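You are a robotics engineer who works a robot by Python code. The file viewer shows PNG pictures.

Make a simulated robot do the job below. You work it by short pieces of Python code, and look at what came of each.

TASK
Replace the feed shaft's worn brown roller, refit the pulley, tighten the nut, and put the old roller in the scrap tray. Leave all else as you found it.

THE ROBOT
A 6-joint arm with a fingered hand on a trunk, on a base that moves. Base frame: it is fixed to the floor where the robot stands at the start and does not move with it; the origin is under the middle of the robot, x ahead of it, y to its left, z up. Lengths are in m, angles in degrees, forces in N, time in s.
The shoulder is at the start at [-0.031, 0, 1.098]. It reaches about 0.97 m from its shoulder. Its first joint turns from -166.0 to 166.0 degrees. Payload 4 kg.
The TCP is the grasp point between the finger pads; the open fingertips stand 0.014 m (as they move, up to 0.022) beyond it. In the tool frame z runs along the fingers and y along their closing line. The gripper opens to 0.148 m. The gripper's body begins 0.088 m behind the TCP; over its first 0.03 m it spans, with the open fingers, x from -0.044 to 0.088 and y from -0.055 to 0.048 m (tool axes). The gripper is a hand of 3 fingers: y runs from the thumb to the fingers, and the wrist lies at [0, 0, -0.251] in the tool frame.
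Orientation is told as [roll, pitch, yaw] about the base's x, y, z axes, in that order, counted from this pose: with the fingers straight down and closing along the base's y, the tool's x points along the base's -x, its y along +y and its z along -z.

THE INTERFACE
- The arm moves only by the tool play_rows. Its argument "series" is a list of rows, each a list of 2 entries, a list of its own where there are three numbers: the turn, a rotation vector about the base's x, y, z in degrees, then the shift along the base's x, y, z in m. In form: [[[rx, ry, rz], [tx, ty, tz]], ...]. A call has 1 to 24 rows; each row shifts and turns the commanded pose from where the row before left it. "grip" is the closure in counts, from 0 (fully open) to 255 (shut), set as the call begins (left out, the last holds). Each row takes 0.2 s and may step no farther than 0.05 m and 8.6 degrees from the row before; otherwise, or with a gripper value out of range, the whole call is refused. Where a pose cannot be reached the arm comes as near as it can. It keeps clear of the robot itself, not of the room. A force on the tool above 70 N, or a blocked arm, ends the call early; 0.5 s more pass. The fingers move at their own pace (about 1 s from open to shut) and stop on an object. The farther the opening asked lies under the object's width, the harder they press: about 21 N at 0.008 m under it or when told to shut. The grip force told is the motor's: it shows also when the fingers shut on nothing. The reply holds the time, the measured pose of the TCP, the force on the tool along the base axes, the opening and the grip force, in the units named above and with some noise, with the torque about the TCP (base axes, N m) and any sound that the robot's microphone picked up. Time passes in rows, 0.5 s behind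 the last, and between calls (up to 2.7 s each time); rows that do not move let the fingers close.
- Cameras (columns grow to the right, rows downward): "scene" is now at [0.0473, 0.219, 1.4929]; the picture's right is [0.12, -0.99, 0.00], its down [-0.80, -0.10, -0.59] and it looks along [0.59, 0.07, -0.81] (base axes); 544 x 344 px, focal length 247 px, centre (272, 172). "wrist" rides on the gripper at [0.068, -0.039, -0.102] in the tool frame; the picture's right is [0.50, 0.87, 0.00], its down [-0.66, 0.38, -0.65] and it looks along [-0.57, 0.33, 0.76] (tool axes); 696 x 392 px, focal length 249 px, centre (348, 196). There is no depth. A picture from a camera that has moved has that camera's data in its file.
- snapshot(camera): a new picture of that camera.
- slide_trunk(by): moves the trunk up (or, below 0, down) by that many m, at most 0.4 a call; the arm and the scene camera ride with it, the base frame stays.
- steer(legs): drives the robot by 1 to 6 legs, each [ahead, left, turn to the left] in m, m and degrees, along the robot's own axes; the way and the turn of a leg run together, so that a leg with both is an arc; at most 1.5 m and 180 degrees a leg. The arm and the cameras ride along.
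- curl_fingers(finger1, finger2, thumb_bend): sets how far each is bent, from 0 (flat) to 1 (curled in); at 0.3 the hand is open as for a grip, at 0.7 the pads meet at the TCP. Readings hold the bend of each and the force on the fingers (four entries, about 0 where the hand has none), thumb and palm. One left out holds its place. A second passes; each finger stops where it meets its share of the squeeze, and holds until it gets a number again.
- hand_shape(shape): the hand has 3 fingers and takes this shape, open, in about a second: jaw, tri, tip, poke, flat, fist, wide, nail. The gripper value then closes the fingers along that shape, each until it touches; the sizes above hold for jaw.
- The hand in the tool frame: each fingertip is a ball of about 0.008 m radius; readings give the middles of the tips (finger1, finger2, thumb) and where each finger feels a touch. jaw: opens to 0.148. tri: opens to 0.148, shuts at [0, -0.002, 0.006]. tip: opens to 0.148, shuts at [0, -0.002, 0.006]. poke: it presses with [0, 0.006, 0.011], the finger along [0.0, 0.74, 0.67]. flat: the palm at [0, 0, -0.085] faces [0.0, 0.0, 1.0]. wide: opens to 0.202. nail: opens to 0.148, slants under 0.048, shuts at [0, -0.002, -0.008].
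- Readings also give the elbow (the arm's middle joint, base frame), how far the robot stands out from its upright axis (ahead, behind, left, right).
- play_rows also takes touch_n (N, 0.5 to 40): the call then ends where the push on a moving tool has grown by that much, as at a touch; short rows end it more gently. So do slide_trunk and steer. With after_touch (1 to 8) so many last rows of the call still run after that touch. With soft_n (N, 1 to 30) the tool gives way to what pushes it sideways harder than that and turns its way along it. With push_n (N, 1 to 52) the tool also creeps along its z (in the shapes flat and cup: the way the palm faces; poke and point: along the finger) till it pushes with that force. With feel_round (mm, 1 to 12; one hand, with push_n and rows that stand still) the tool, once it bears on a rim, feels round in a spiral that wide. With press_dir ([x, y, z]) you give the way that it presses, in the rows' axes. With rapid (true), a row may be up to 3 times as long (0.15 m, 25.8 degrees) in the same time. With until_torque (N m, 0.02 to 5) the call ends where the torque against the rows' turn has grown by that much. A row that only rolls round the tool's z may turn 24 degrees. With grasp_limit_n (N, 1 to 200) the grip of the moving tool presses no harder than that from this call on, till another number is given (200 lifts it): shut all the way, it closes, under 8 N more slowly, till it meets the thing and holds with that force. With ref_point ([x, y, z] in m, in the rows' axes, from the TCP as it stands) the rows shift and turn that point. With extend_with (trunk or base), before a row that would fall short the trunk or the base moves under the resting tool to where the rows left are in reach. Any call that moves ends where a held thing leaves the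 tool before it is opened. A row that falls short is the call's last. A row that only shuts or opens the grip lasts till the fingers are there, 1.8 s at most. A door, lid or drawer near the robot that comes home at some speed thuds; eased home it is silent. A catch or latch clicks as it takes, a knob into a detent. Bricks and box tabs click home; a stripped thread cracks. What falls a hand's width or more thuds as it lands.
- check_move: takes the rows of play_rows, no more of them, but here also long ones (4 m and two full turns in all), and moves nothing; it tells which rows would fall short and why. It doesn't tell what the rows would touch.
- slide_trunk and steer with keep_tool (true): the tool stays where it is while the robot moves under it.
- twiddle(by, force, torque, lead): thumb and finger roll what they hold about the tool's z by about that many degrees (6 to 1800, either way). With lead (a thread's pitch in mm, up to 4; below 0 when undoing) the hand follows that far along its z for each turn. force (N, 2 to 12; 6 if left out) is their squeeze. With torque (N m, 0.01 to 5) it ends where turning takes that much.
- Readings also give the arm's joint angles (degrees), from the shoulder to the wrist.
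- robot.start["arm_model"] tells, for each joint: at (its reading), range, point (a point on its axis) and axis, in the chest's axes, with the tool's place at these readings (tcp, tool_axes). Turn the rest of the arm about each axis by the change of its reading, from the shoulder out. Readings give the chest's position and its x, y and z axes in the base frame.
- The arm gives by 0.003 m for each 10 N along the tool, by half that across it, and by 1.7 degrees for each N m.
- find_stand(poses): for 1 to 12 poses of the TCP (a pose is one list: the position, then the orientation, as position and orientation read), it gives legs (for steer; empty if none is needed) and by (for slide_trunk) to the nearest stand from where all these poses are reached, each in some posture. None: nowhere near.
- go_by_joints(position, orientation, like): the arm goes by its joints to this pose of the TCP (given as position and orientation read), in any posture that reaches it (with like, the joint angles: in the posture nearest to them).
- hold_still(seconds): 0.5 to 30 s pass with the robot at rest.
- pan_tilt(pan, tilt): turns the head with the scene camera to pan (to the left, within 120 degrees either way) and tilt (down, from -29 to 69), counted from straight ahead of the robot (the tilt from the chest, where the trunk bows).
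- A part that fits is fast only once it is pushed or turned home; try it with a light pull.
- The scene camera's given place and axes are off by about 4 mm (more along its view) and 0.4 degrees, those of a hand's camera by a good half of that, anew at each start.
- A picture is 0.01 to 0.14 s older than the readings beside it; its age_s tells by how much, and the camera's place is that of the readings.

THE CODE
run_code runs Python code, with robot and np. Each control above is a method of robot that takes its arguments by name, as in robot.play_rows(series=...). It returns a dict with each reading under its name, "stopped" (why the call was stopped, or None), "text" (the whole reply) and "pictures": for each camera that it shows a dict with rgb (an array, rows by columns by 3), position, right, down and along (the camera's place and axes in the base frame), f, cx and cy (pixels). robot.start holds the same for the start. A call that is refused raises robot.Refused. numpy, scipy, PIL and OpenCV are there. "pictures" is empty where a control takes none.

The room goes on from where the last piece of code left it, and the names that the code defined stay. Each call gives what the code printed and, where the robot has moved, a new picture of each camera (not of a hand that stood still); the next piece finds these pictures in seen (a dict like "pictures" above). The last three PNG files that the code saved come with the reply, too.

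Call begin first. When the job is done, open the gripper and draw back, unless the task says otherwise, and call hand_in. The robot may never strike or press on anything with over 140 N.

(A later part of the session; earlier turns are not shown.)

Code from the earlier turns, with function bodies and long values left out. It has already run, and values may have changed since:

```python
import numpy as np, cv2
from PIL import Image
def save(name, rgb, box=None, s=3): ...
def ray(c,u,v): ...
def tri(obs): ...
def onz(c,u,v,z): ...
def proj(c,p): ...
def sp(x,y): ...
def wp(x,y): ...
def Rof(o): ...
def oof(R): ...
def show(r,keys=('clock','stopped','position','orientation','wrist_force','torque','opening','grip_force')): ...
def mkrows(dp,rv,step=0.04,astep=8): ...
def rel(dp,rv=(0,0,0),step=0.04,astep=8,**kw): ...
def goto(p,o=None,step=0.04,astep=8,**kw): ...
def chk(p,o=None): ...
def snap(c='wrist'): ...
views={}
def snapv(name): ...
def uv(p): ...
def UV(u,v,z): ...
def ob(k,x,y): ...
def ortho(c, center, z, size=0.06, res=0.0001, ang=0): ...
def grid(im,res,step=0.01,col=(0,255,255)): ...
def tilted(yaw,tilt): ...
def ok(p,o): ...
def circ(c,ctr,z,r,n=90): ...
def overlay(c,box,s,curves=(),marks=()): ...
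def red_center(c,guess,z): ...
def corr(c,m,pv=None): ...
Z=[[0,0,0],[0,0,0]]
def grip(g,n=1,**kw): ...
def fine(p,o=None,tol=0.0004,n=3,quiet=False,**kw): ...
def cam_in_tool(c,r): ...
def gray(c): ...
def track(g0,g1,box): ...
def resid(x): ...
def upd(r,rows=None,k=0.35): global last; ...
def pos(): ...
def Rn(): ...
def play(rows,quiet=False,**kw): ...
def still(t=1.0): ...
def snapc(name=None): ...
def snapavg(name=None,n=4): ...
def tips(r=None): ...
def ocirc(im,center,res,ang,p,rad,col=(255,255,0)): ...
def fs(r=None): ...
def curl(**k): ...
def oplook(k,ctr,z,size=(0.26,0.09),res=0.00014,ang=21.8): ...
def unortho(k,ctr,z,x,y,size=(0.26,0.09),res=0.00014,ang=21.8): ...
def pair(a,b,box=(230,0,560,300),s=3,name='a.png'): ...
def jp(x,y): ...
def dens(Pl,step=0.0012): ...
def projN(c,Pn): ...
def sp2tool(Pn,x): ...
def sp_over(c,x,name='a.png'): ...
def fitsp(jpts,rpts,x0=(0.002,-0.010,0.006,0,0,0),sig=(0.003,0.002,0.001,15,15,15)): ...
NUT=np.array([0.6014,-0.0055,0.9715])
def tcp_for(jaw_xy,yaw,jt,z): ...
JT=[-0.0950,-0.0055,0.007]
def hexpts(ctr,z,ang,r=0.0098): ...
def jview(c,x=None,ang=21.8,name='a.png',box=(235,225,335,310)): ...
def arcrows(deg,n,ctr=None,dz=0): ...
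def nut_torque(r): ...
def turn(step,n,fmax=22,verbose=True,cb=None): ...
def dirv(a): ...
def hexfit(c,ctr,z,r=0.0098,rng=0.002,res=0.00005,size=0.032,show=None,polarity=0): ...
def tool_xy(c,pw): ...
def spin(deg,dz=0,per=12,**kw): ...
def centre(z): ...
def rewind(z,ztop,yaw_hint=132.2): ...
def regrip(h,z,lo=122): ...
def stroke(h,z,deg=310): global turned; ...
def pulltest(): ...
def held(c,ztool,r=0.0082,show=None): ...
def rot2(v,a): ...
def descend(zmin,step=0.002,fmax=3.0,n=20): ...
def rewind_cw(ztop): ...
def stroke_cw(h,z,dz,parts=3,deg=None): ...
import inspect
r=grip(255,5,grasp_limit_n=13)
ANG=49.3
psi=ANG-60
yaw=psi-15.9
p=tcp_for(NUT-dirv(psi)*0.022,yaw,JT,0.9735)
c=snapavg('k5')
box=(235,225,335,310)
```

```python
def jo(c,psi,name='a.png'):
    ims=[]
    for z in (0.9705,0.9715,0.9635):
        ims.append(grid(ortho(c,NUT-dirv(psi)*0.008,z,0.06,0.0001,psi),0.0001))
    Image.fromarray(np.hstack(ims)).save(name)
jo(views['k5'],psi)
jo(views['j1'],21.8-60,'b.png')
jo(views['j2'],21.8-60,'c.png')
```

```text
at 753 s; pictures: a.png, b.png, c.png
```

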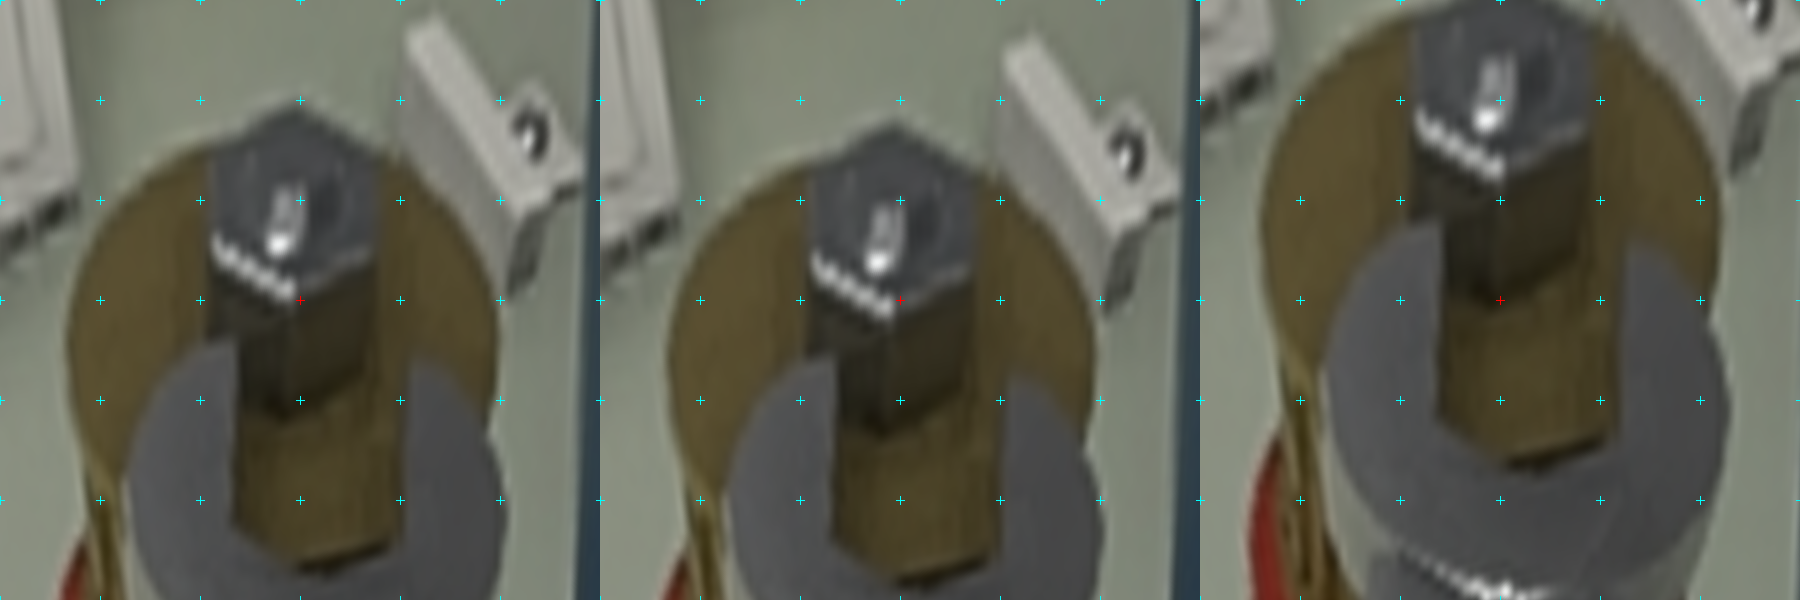

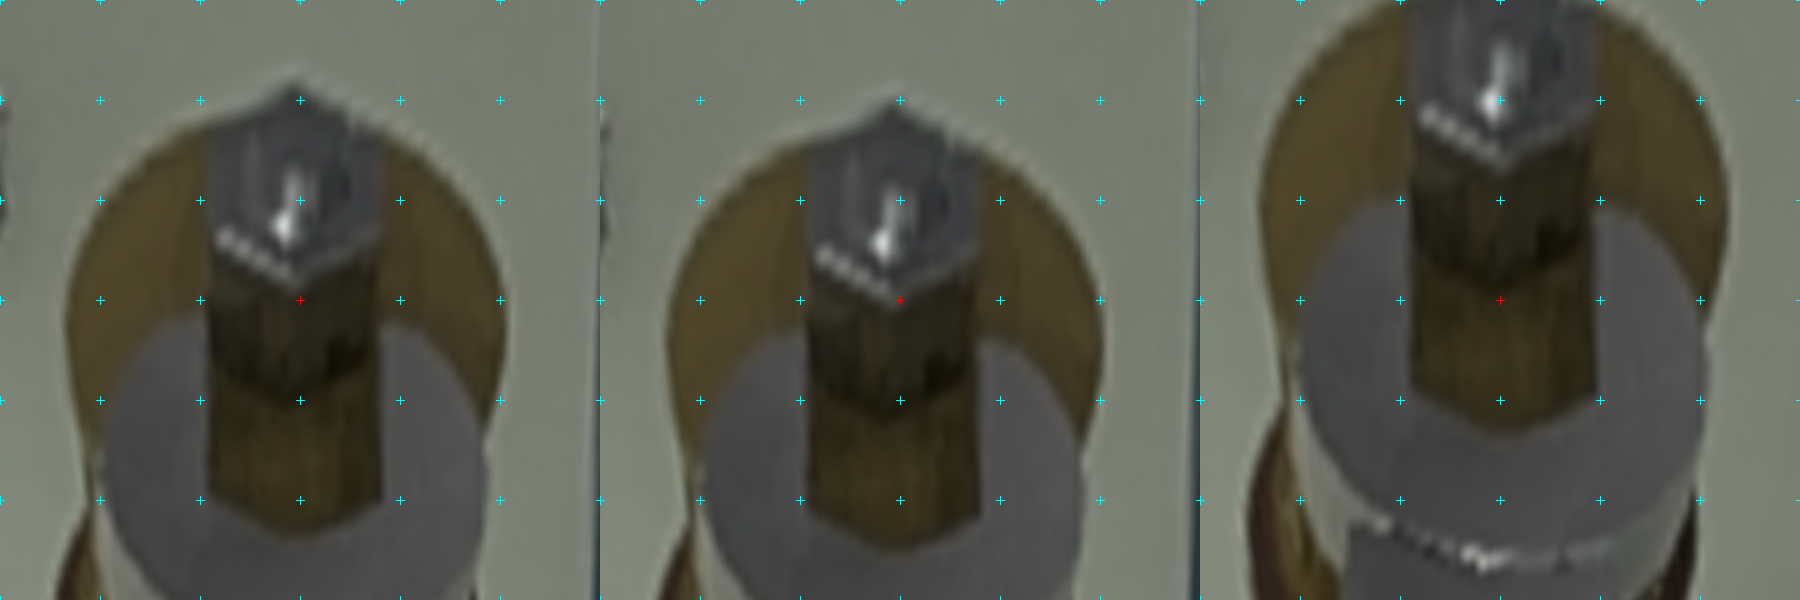

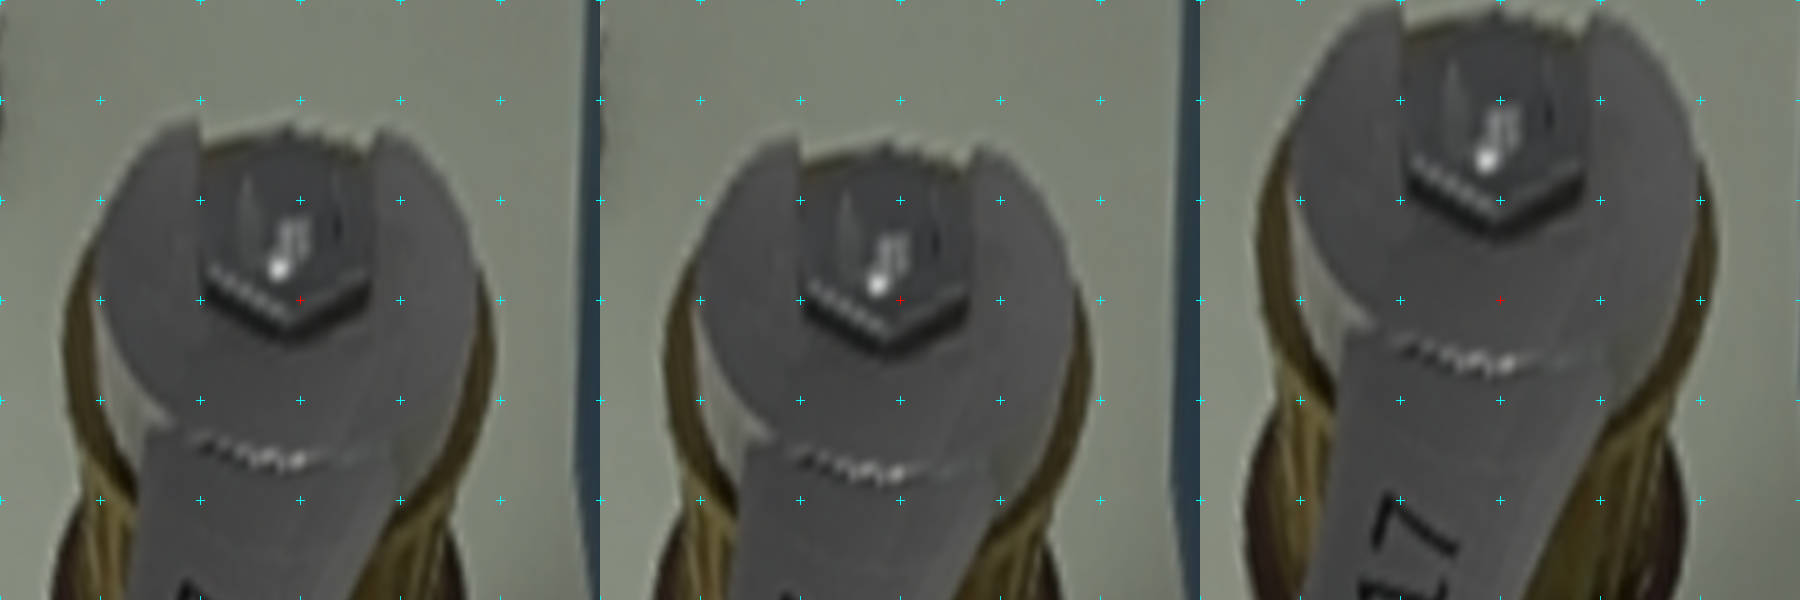

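```python
left=dirv(psi+90)
rows=arcrows(1.5,2,ctr=NUT-dirv(psi)*0.022)
for r_ in rows: r_[1]=(np.array(r_[1])+left*0.0029/2).tolist()
play(rows+[Z])
c=snapavg('k6');jo(c,psi)
```

```text
clock: 754.0 | stopped: None | position: [0.497, 0.0463, 0.973] | orientation: [0.1, -0.1, -25.3] | wrist_force: [-0.1, -0.5, -0.9] | torque: [0.0, -0.01, 0.0] | opening: 0.0186 | grip_force: 13.3
at 754 s; pictures: scene, wrist, a.png
```

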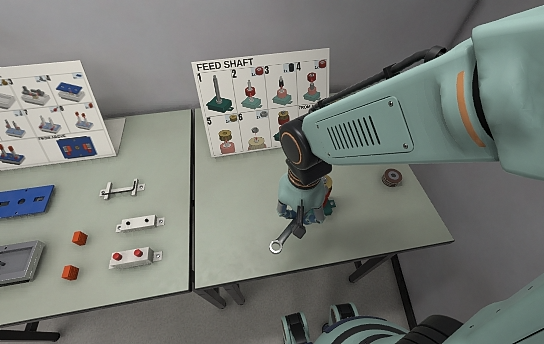

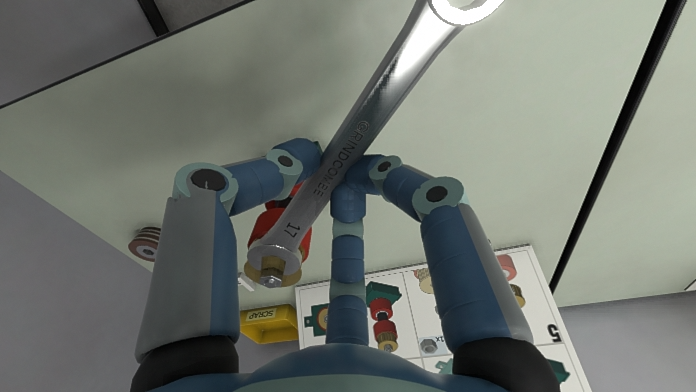

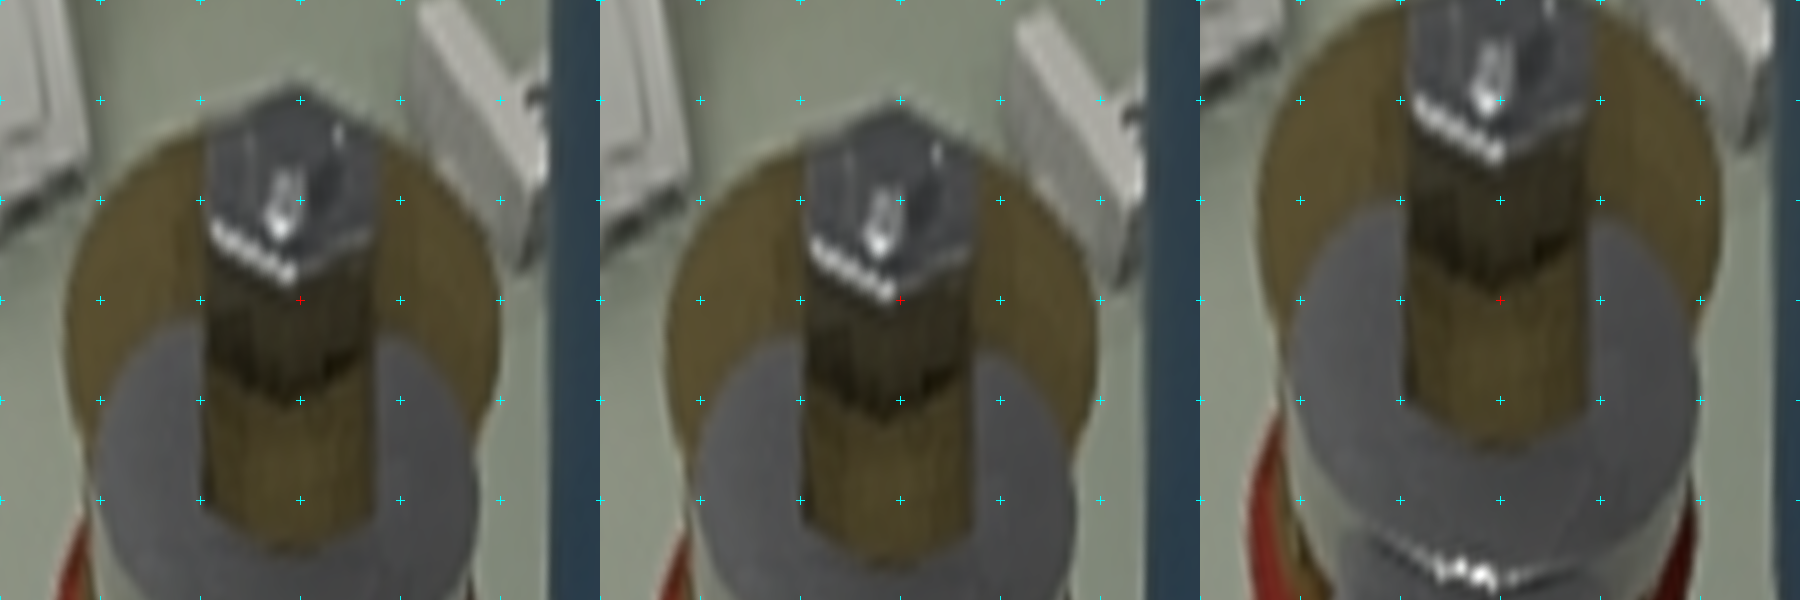

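```python
r=rel(dirv(psi)*0.025,step=0.0015,touch_n=4)
r=play([Z]*4);print(nut_torque(r))
c=snapavg('k7');jo(c,psi)
```

```text
clock: 757.7 | stopped: None | position: [0.5197, 0.0411, 0.9749] | orientation: [0.1, 0.0, -25.3] | wrist_force: [-0.8, 0.7, -1.0] | torque: [-0.01, 0.02, 0.02] | opening: 0.0185 | grip_force: 13.4
clock: 758.5 | stopped: None | position: [0.5195, 0.041, 0.9749] | orientation: [0.1, -0.1, -25.3] | wrist_force: [-0.2, 0.6, -0.8] | torque: [-0.02, 0.03, 0.01] | opening: 0.0185 | grip_force: 13.1
{'T': -0.0, 'Ft': -0.1, 'Fr': 0.7, 'Fz': np.float64(-0.87), 'Tz': 0.01}
at 759 s; pictures: scene, wrist, a.png
```

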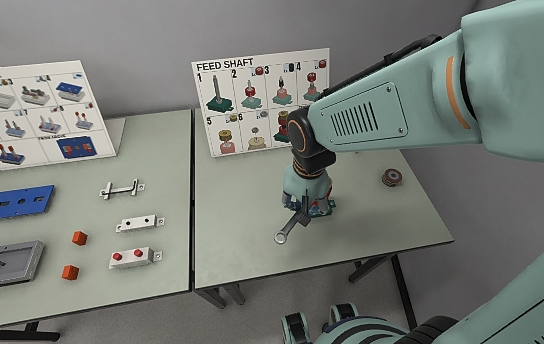

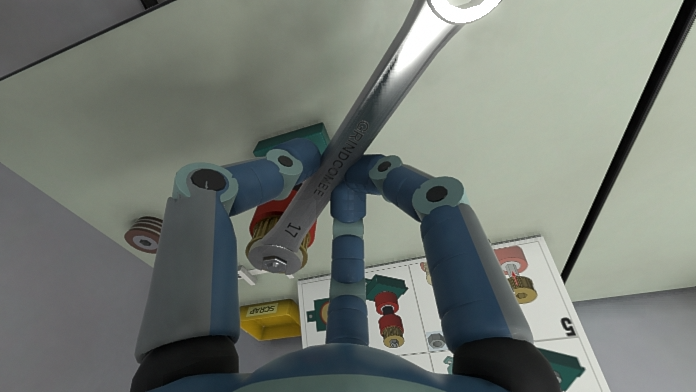

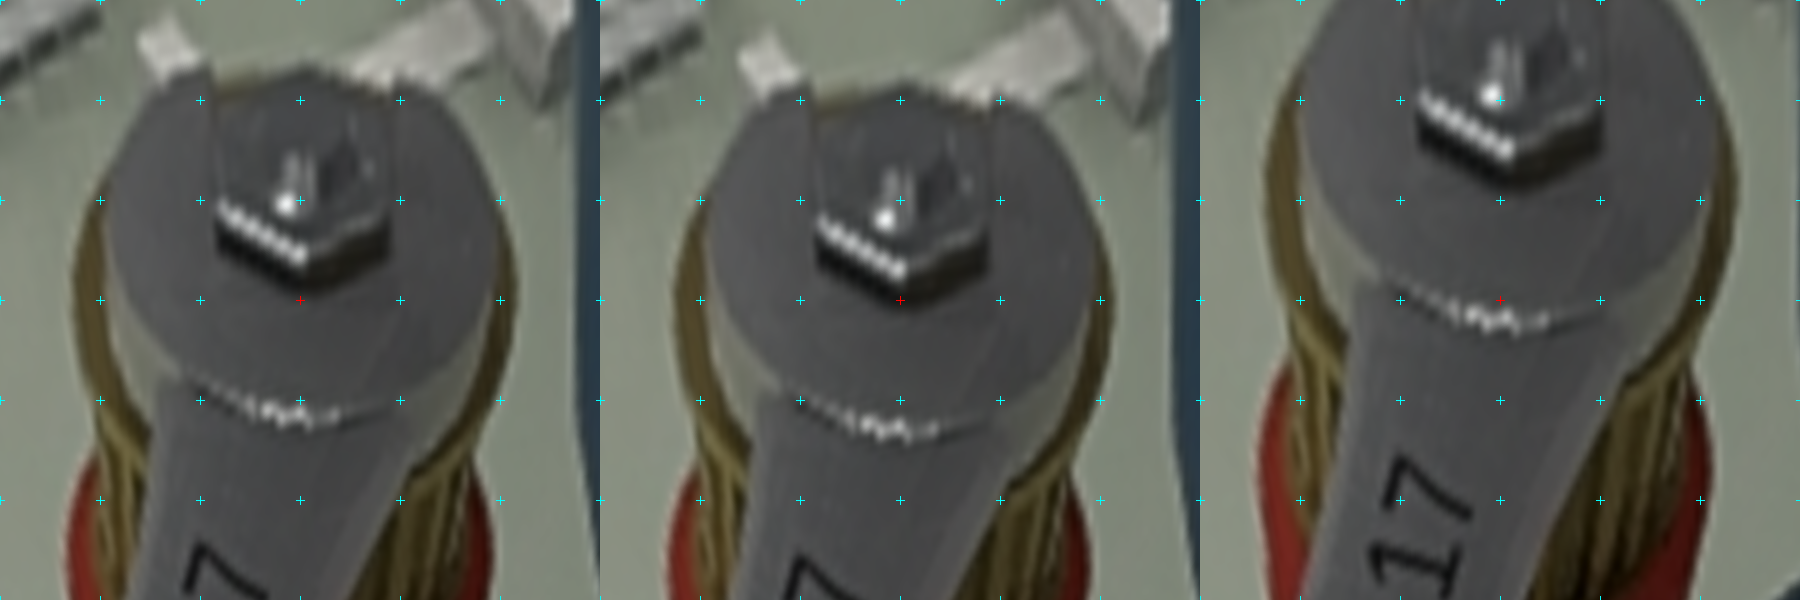

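```python
r=turn(-3,7,fmax=9)
c=snapavg('k8');jo(c,psi-21)
```

```text
-28.3 {'T': 0.07, 'Ft': 0.9, 'Fr': -0.2, 'Fz': np.float64(-1.26), 'Tz': -0.01} [[0.0047, 0.0039, 0.004], [-0.006, 0.0042, 0.0049], [-0.0003, -0.0255, 0.0053]] [0.1, 12.1]  
-31.3 {'T': 0.24, 'Ft': 2.2, 'Fr': 0.9, 'Fz': np.float64(-1.55), 'Tz': 0.03} [[0.0047, 0.0039, 0.004], [-0.0056, 0.0042, 0.0049], [-0.0003, -0.0255, 0.0053]] [0.0, 13.0]  
-34.1 {'T': 0.28, 'Ft': 3.1, 'Fr': 0.2, 'Fz': np.float64(-1.61), 'Tz': -0.02} [[0.0047, 0.0039, 0.004], [-0.0061, 0.0041, 0.0056], [-0.0003, -0.0255, 0.0053]] [0.0, 13.7]  
-37.2 {'T': 0.4, 'Ft': 3.7, 'Fr': -0.4, 'Fz': np.float64(-2.13), 'Tz': 0.05} [[0.0047, 0.0039, 0.004], [-0.0055, 0.0037, 0.0052], [-0.0003, -0.0255, 0.0053]] [0.1, 14.0]  
-40.2 {'T': 0.46, 'Ft': 4.5, 'Fr': -0.5, 'Fz': np.float64(-1.44), 'Tz': 0.03} [[0.0059, 0.0033, 0.0054], [-0.0046, 0.0034, 0.0042], [-0.0003, -0.0255, 0.0053]] [0.0, 14.2]  
-43.1 {'T': 0.56, 'Ft': 5.6, 'Fr': -0.3, 'Fz': np.float64(-1.94), 'Tz': 0.03} [[0.0059, 0.0033, 0.0054], [-0.0046, 0.0034, 0.0042], [-0.0003, -0.0255, 0.0053]] [0.0, 14.5]  
-46.2 {'T': 0.64, 'Ft': 6.1, 'Fr': -1.1, 'Fz': np.float64(-1.95), 'Tz': 0.07} [[0.0057, 0.0029, 0.003], [-0.0046, 0.0034, 0.0042], [-0.0003, -0.0258, 0.0065]] [0.0, 14.8]
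at 766 s; pictures: scene, wrist, a.png
```

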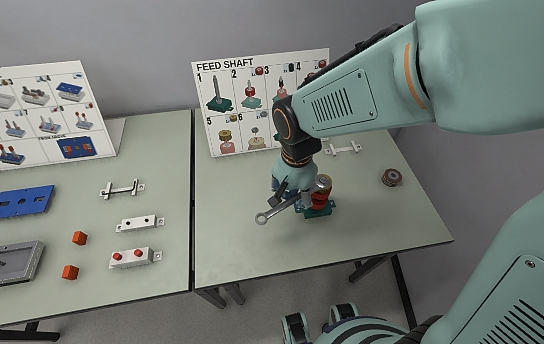

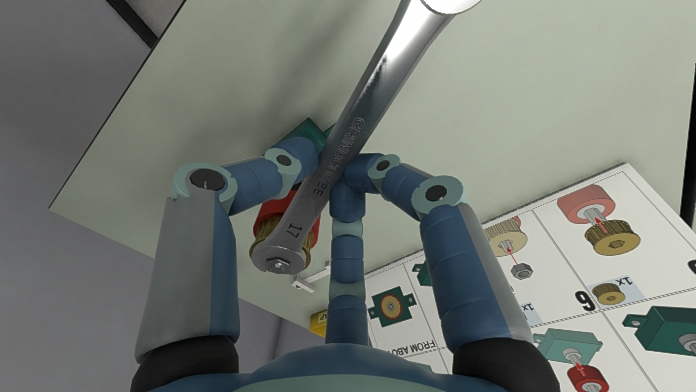

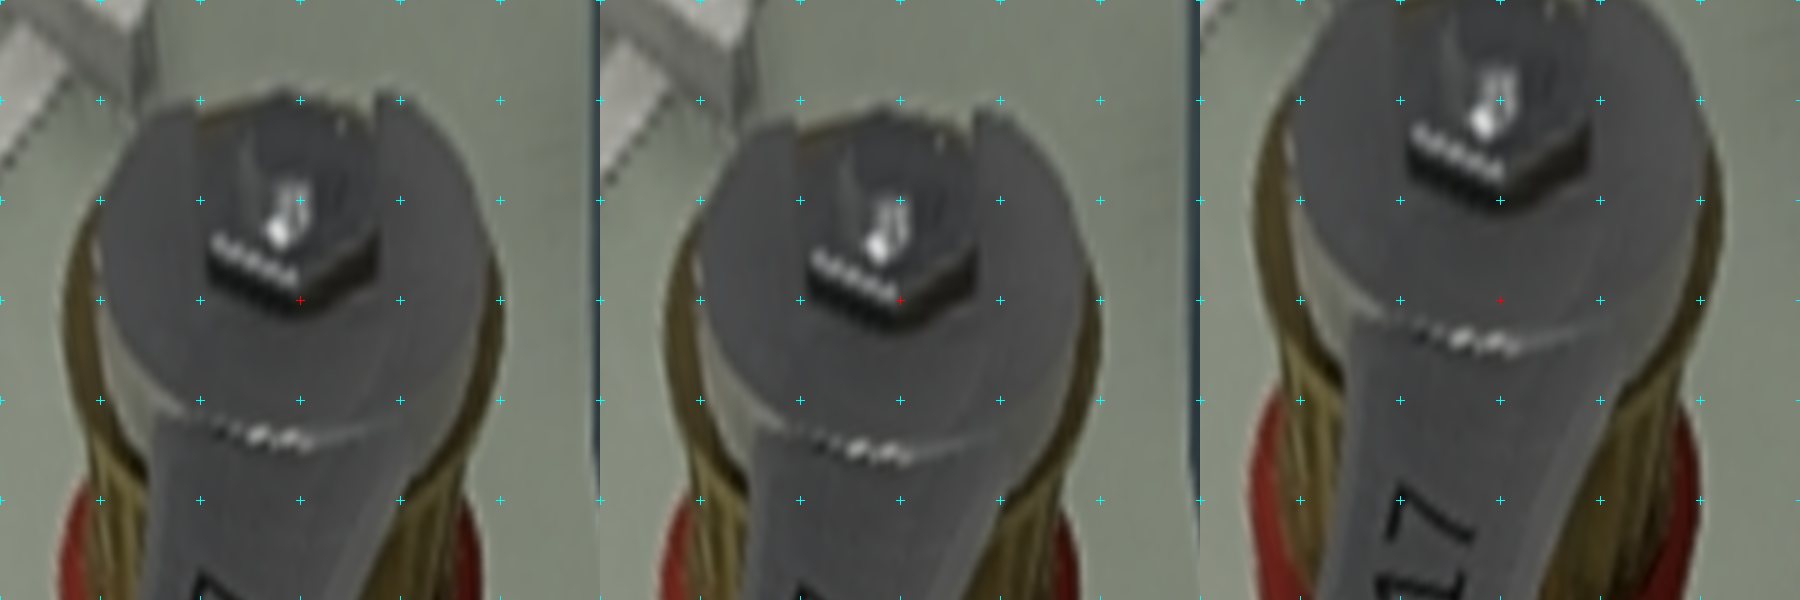

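```python
r=turn(-2.5,5,fmax=10.3)
c=snapavg('k9');y=oof(Rn())[2];jo(c,21.8-60)
print(y)
```

```text
-48.6 {'T': 0.66, 'Ft': 6.5, 'Fr': -2.5, 'Fz': np.float64(-1.93), 'Tz': 0.05} [[0.0057, 0.0029, 0.003], [-0.0057, 0.0029, 0.0043], [-0.0003, -0.0258, 0.0065]] [0.0, 15.1]  
-51.1 {'T': 0.74, 'Ft': 7.3, 'Fr': -1.7, 'Fz': np.float64(-2.03), 'Tz': 0.05} [[0.0052, 0.0016, 0.004], [-0.0042, 0.002, 0.0041], [-0.0003, -0.0258, 0.0065]] [0.0, 15.5]  
-53.7 {'T': 0.75, 'Ft': 7.4, 'Fr': -2.7, 'Fz': np.float64(-1.24), 'Tz': 0.05} [[0.0052, 0.0016, 0.004], [-0.0042, 0.002, 0.0041], [-0.0003, -0.0258, 0.0065]] [0.0, 15.7]  
-56.2 {'T': 0.76, 'Ft': 7.6, 'Fr': -1.7, 'Fz': np.float64(-1.74), 'Tz': 0.05} [[0.0055, 0.0028, 0.004], [-0.0042, 0.002, 0.0041], [-0.0003, -0.0258, 0.0065]] [0.0, 15.7]  
-58.7 {'T': 0.95, 'Ft': 9.1, 'Fr': -3.0, 'Fz': np.float64(-1.5), 'Tz': 0.1} [[0.0058, 0.0003, 0.0036], [-0.0042, 0.002, 0.0041], [-0.0007, -0.0275, 0.0058]] [0.0, 16.2]  
-58.68469788767837
at 772 s; pictures: scene, wrist, a.png
```

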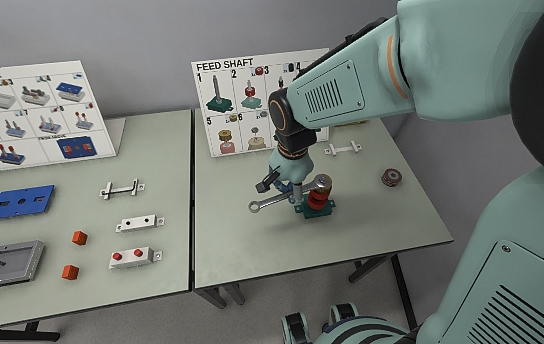

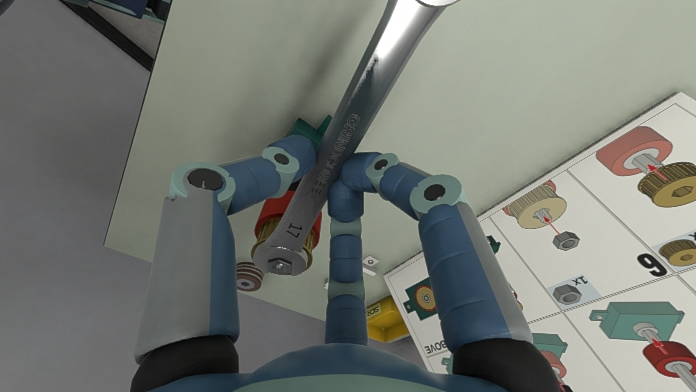

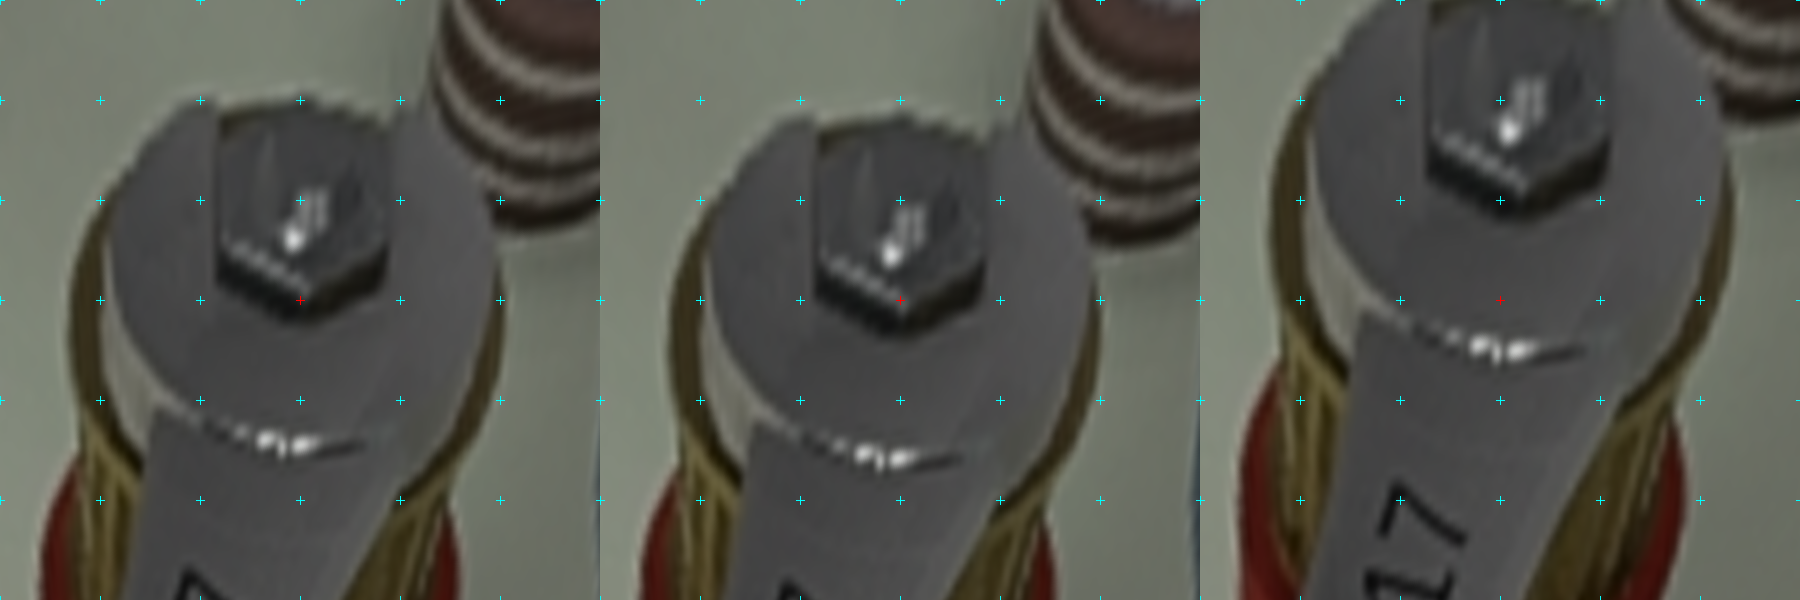

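```python
r=turn(-1.5,3,fmax=11.5)
c=snapavg('k10');y=oof(Rn())[2];jo(c,21.8-60)
print(y)
```

```text
-60.2 {'T': 1.13, 'Ft': 11.1, 'Fr': -3.1, 'Fz': np.float64(-0.89), 'Tz': 0.08} [[0.0061, 0.0004, 0.0039], [-0.0054, 0.001, 0.0049], [0.0004, -0.0277, 0.0069]] [0.0, 17.1]  
-61.6 {'T': 1.44, 'Ft': 13.6, 'Fr': -4.6, 'Fz': np.float64(-0.25), 'Tz': 0.17} [[0.0063, -0.0011, 0.0044], [-0.0052, 0.0, 0.0039], [0.0, -0.0288, 0.007]] [0.0, 18.4]  
-61.63586867399115
at 774 s; pictures: scene, wrist, a.png
```

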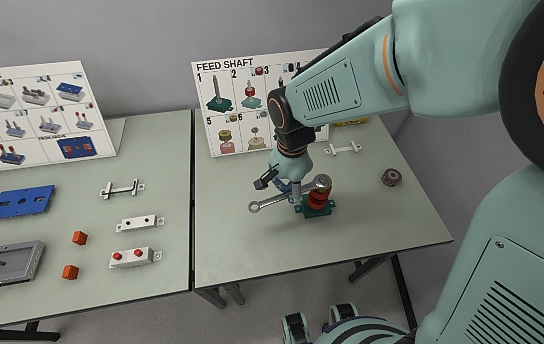

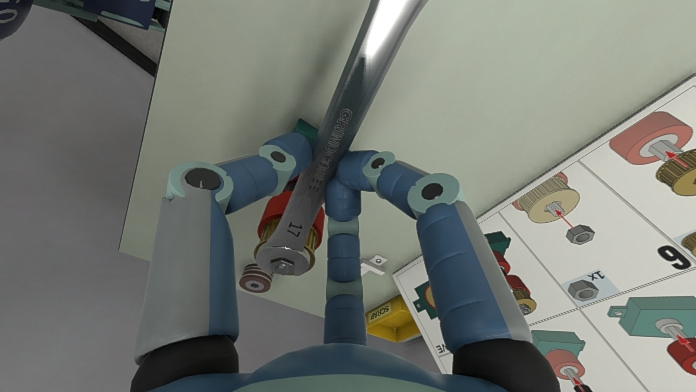

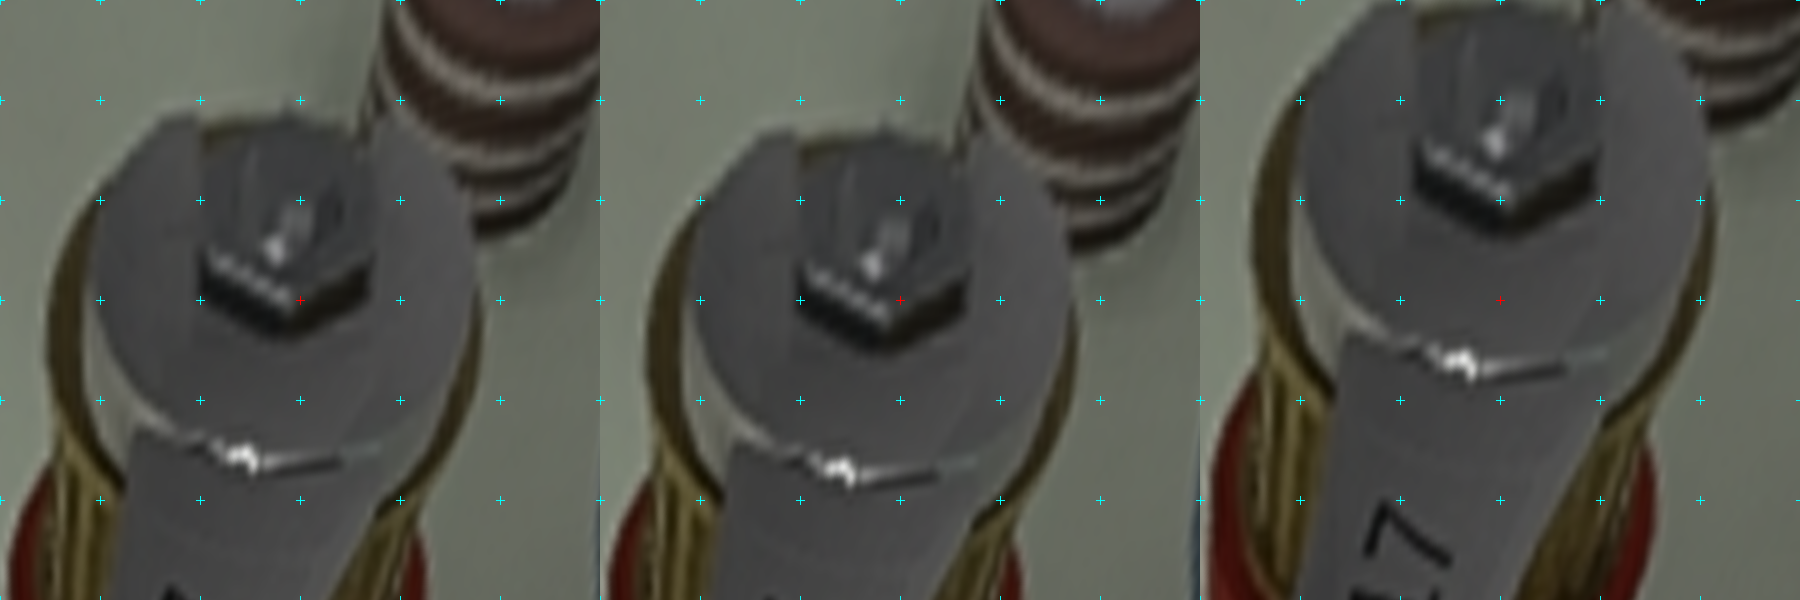

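```python
for i in range(8):
    r=play(arcrows(1.5,2)+[Z]*3,quiet=True);q=nut_torque(r);print(round(oof(Rn())[2],1),q,r['stopped'] or '')
    if q['Ft']<2.0: break
c=snapavg('k11');jo(c,21.8-60)
```

```text
-60.2 {'T': 1.02, 'Ft': 10.2, 'Fr': -3.2, 'Fz': np.float64(-0.9), 'Tz': 0.06} 
-58.8 {'T': 0.73, 'Ft': 7.1, 'Fr': -2.1, 'Fz': np.float64(-0.63), 'Tz': 0.06} 
-57.2 {'T': 0.54, 'Ft': 5.1, 'Fr': -1.5, 'Fz': np.float64(-1.37), 'Tz': 0.06} 
-55.9 {'T': 0.15, 'Ft': 1.6, 'Fr': -0.5, 'Fz': np.float64(-1.26), 'Tz': 0.0}
at 778 s; pictures: scene, wrist, a.png
```

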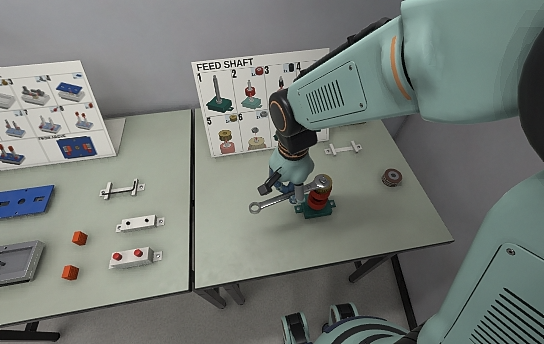

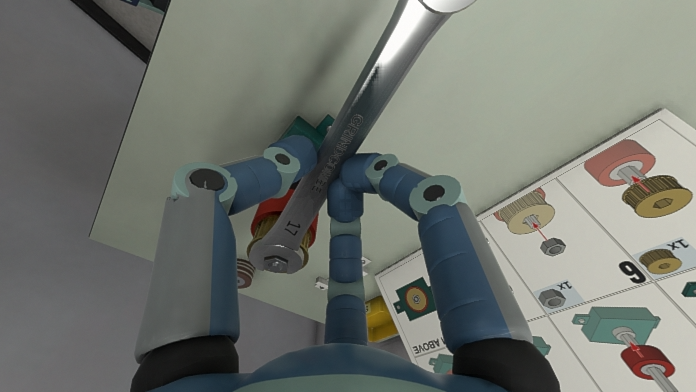

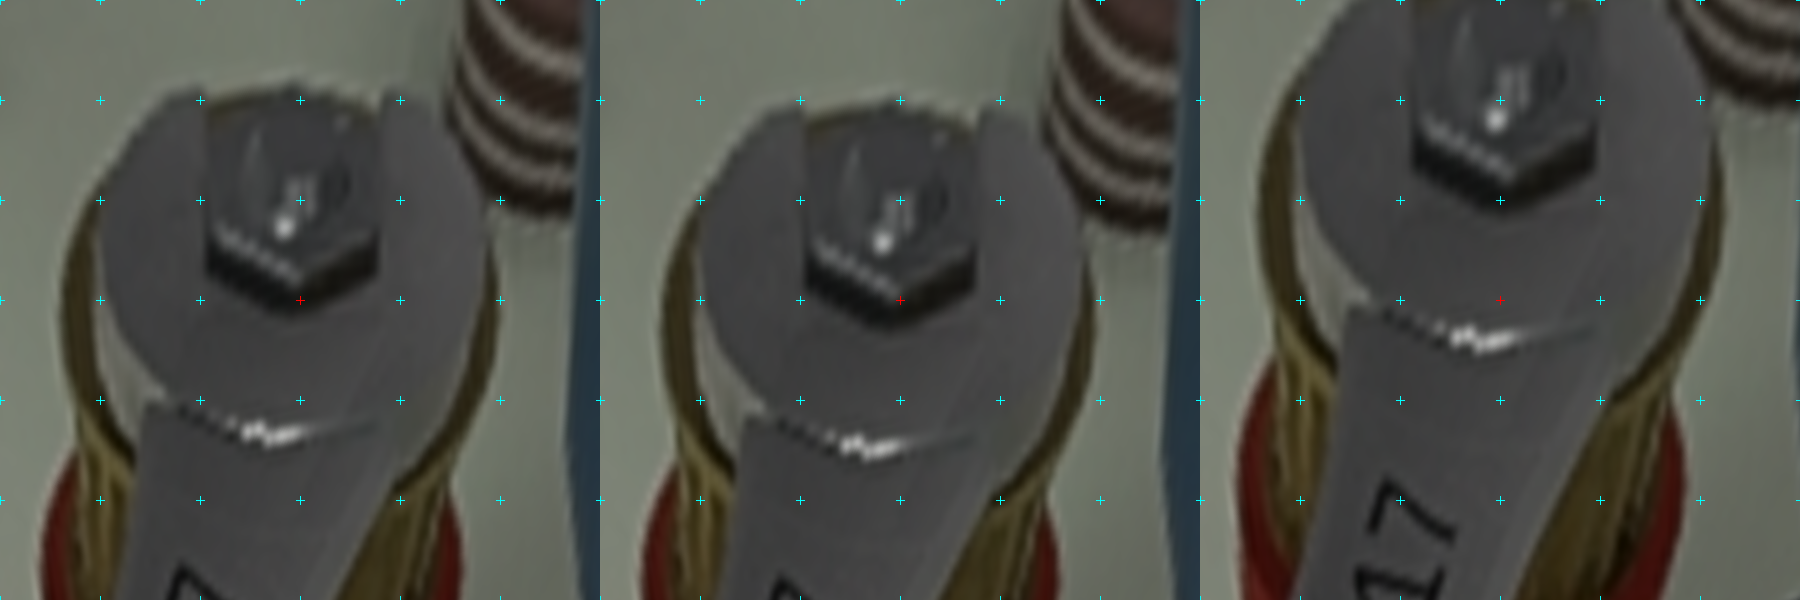

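```python
r=play(arcrows(1.0,2)+[Z]*3,quiet=True);print(nut_torque(r))
r=rel(-dirv(21.8-60)*0.024,step=0.002,touch_n=5)
c=snapavg('k12');jo(c,21.8-60)
if not r['stopped']:
    rel([0,0,0.045],step=0.008)
```

```text
{'T': 0.09, 'Ft': 0.5, 'Fr': -1.1, 'Fz': np.float64(-1.06), 'Tz': 0.04}
clock: 782.1 | stopped: None | position: [0.5341, 0.0903, 0.9728] | orientation: [0.2, -0.1, -55.0] | wrist_force: [0.0, 0.2, -0.5] | torque: [0.05, -0.02, 0.02] | opening: 0.0161 | grip_force: 12.9
clock: 783.7 | stopped: None | position: [0.5348, 0.0905, 1.0183] | orientation: [0.2, -0.1, -55.0] | wrist_force: [0.7, 0.4, -1.2] | torque: [0.07, -0.04, 0.0] | opening: 0.0161 | grip_force: 13.2
at 784 s; pictures: scene, wrist, a.png
```

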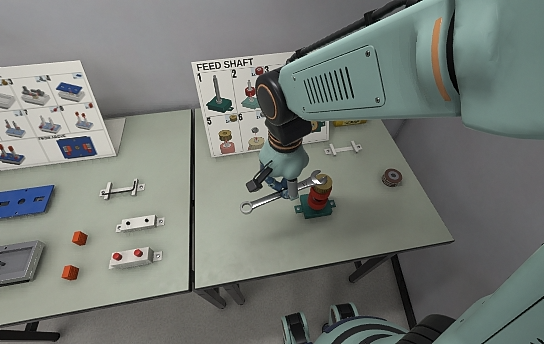

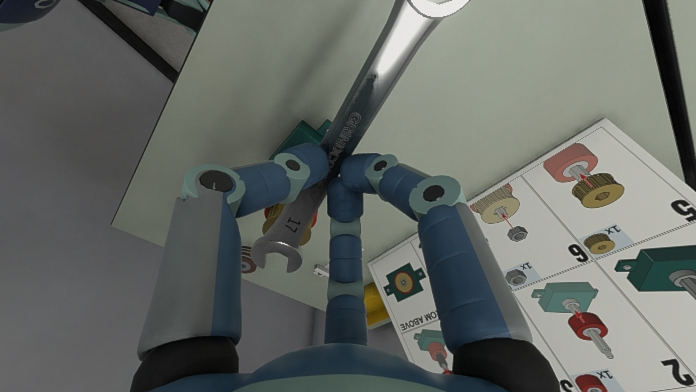

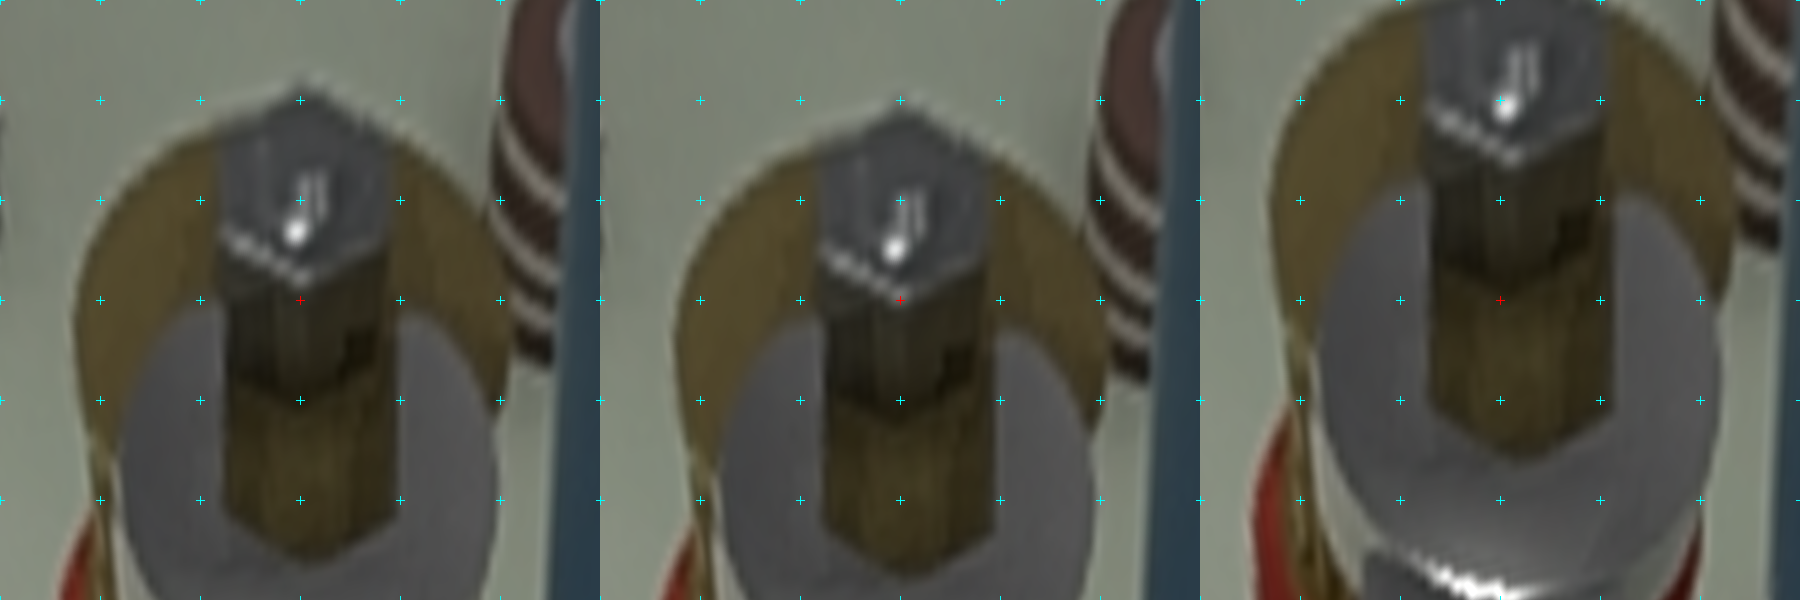

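```python
box=(240,90,430,290)
Image.fromarray(np.hstack([overlay(v,box,3,[]) for v in (views['k7'],views['k11'],seen['wrist'])])).save('a.png')
save('b.png',seen['scene']['rgb'],(225,130,355,230),8)
r=play([Z],quiet=True)
print(r['opening'],r['fingertips'],r['touch'],r['finger forces'],r['bend'])
```

```text
0.0161 [[0.0057, 0.0022, 0.0036], [-0.0058, 0.0021, 0.0038], [-0.0001, -0.0203, 0.0038]] [None, None, [-0.0012, -0.021, 0.0139]] [0.1, 0.1, 0.0, 0.0, 8.0, 0.0] [0.72, 0.71, 0.62]
at 784 s; pictures: scene, wrist, a.png, b.png
```

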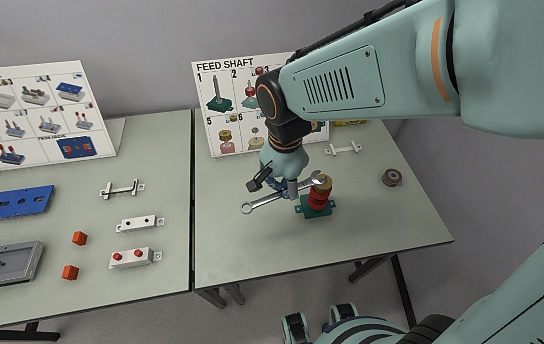

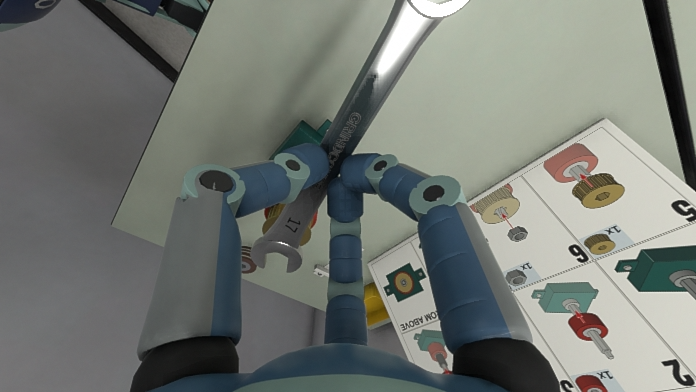

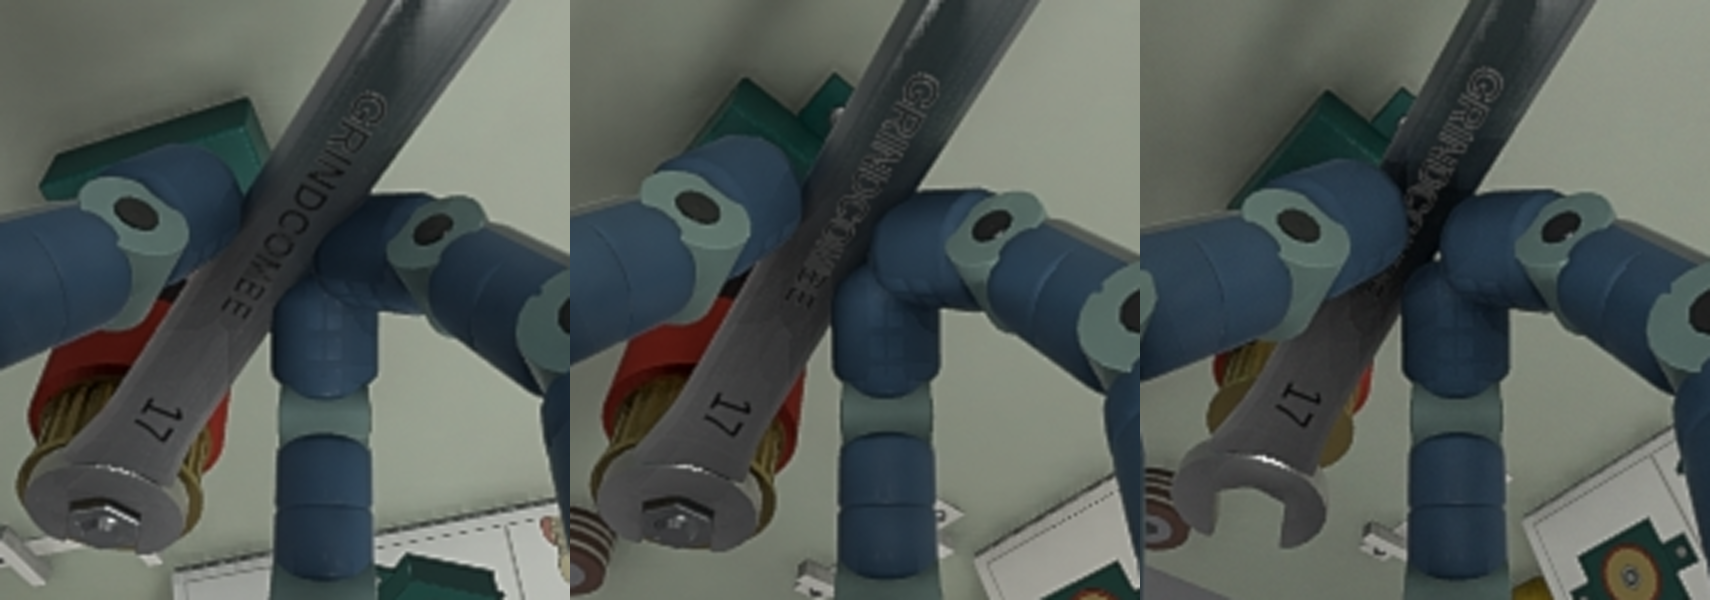

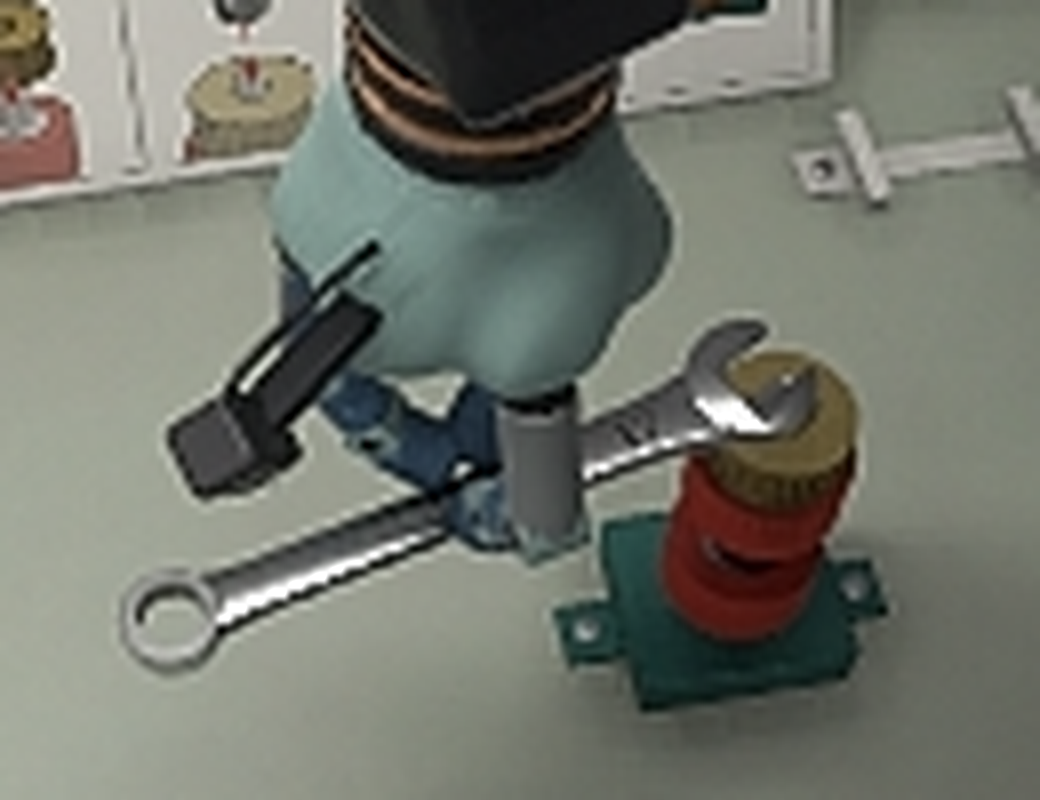

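```python
def path(wps,step=0.025):
    rows=[];p=pos();y=oof(Rn())[2]
    for q,yy in wps:
        n=int(np.ceil(max(np.linalg.norm(q-p)/step,abs(yy-y)/6)))
        rows+= [[[0,0,(yy-y)/n],((q-p)/n).tolist()]]*n; p=q;y=yy
    return rows
p0=uv(pos());print(p0)
rows=path([(UV(0.545,-0.114,1.018),-56),(UV(0.63,-0.12,1.0),-61),(UV(0.70,-0.14,0.90),-66),(UV(0.725,-0.19,0.875),-68.6),(UV(0.735,-0.36,0.875),-68.6),(UV(0.762,-0.388,0.872),-68.6)],0.028)
print(len(rows))
r=play(rows)
print(r['opening'],r['fingertips'],r['touch'],r['finger forces'],uv(pos()))
c=snapavg('k13',2)
Image.fromarray(np.hstack([overlay(v,box,3,[]) for v in (views['k3'],views['k12'],c)])).save('a.png')
```

```text
[ 0.53  -0.114  1.018]
22
clock: 788.9 | stopped: None | position: [0.8511, -0.0783, 0.8716] | orientation: [0.1, -0.1, -68.4] | wrist_force: [0.7, -0.5, -0.6] | torque: [0.03, 0.02, 0.04] | opening: 0.0161 | grip_force: 12.4
0.0161 [[0.0057, 0.0022, 0.0036], [-0.0058, 0.0021, 0.0038], [-0.0001, -0.0203, 0.0038]] [None, None, [0.0003, -0.0209, 0.0128]] [0.0, 0.0, 0.0, 0.0, 7.4, 0.0] [ 0.761 -0.388  0.872]
at 789 s; pictures: scene, wrist, a.png
```

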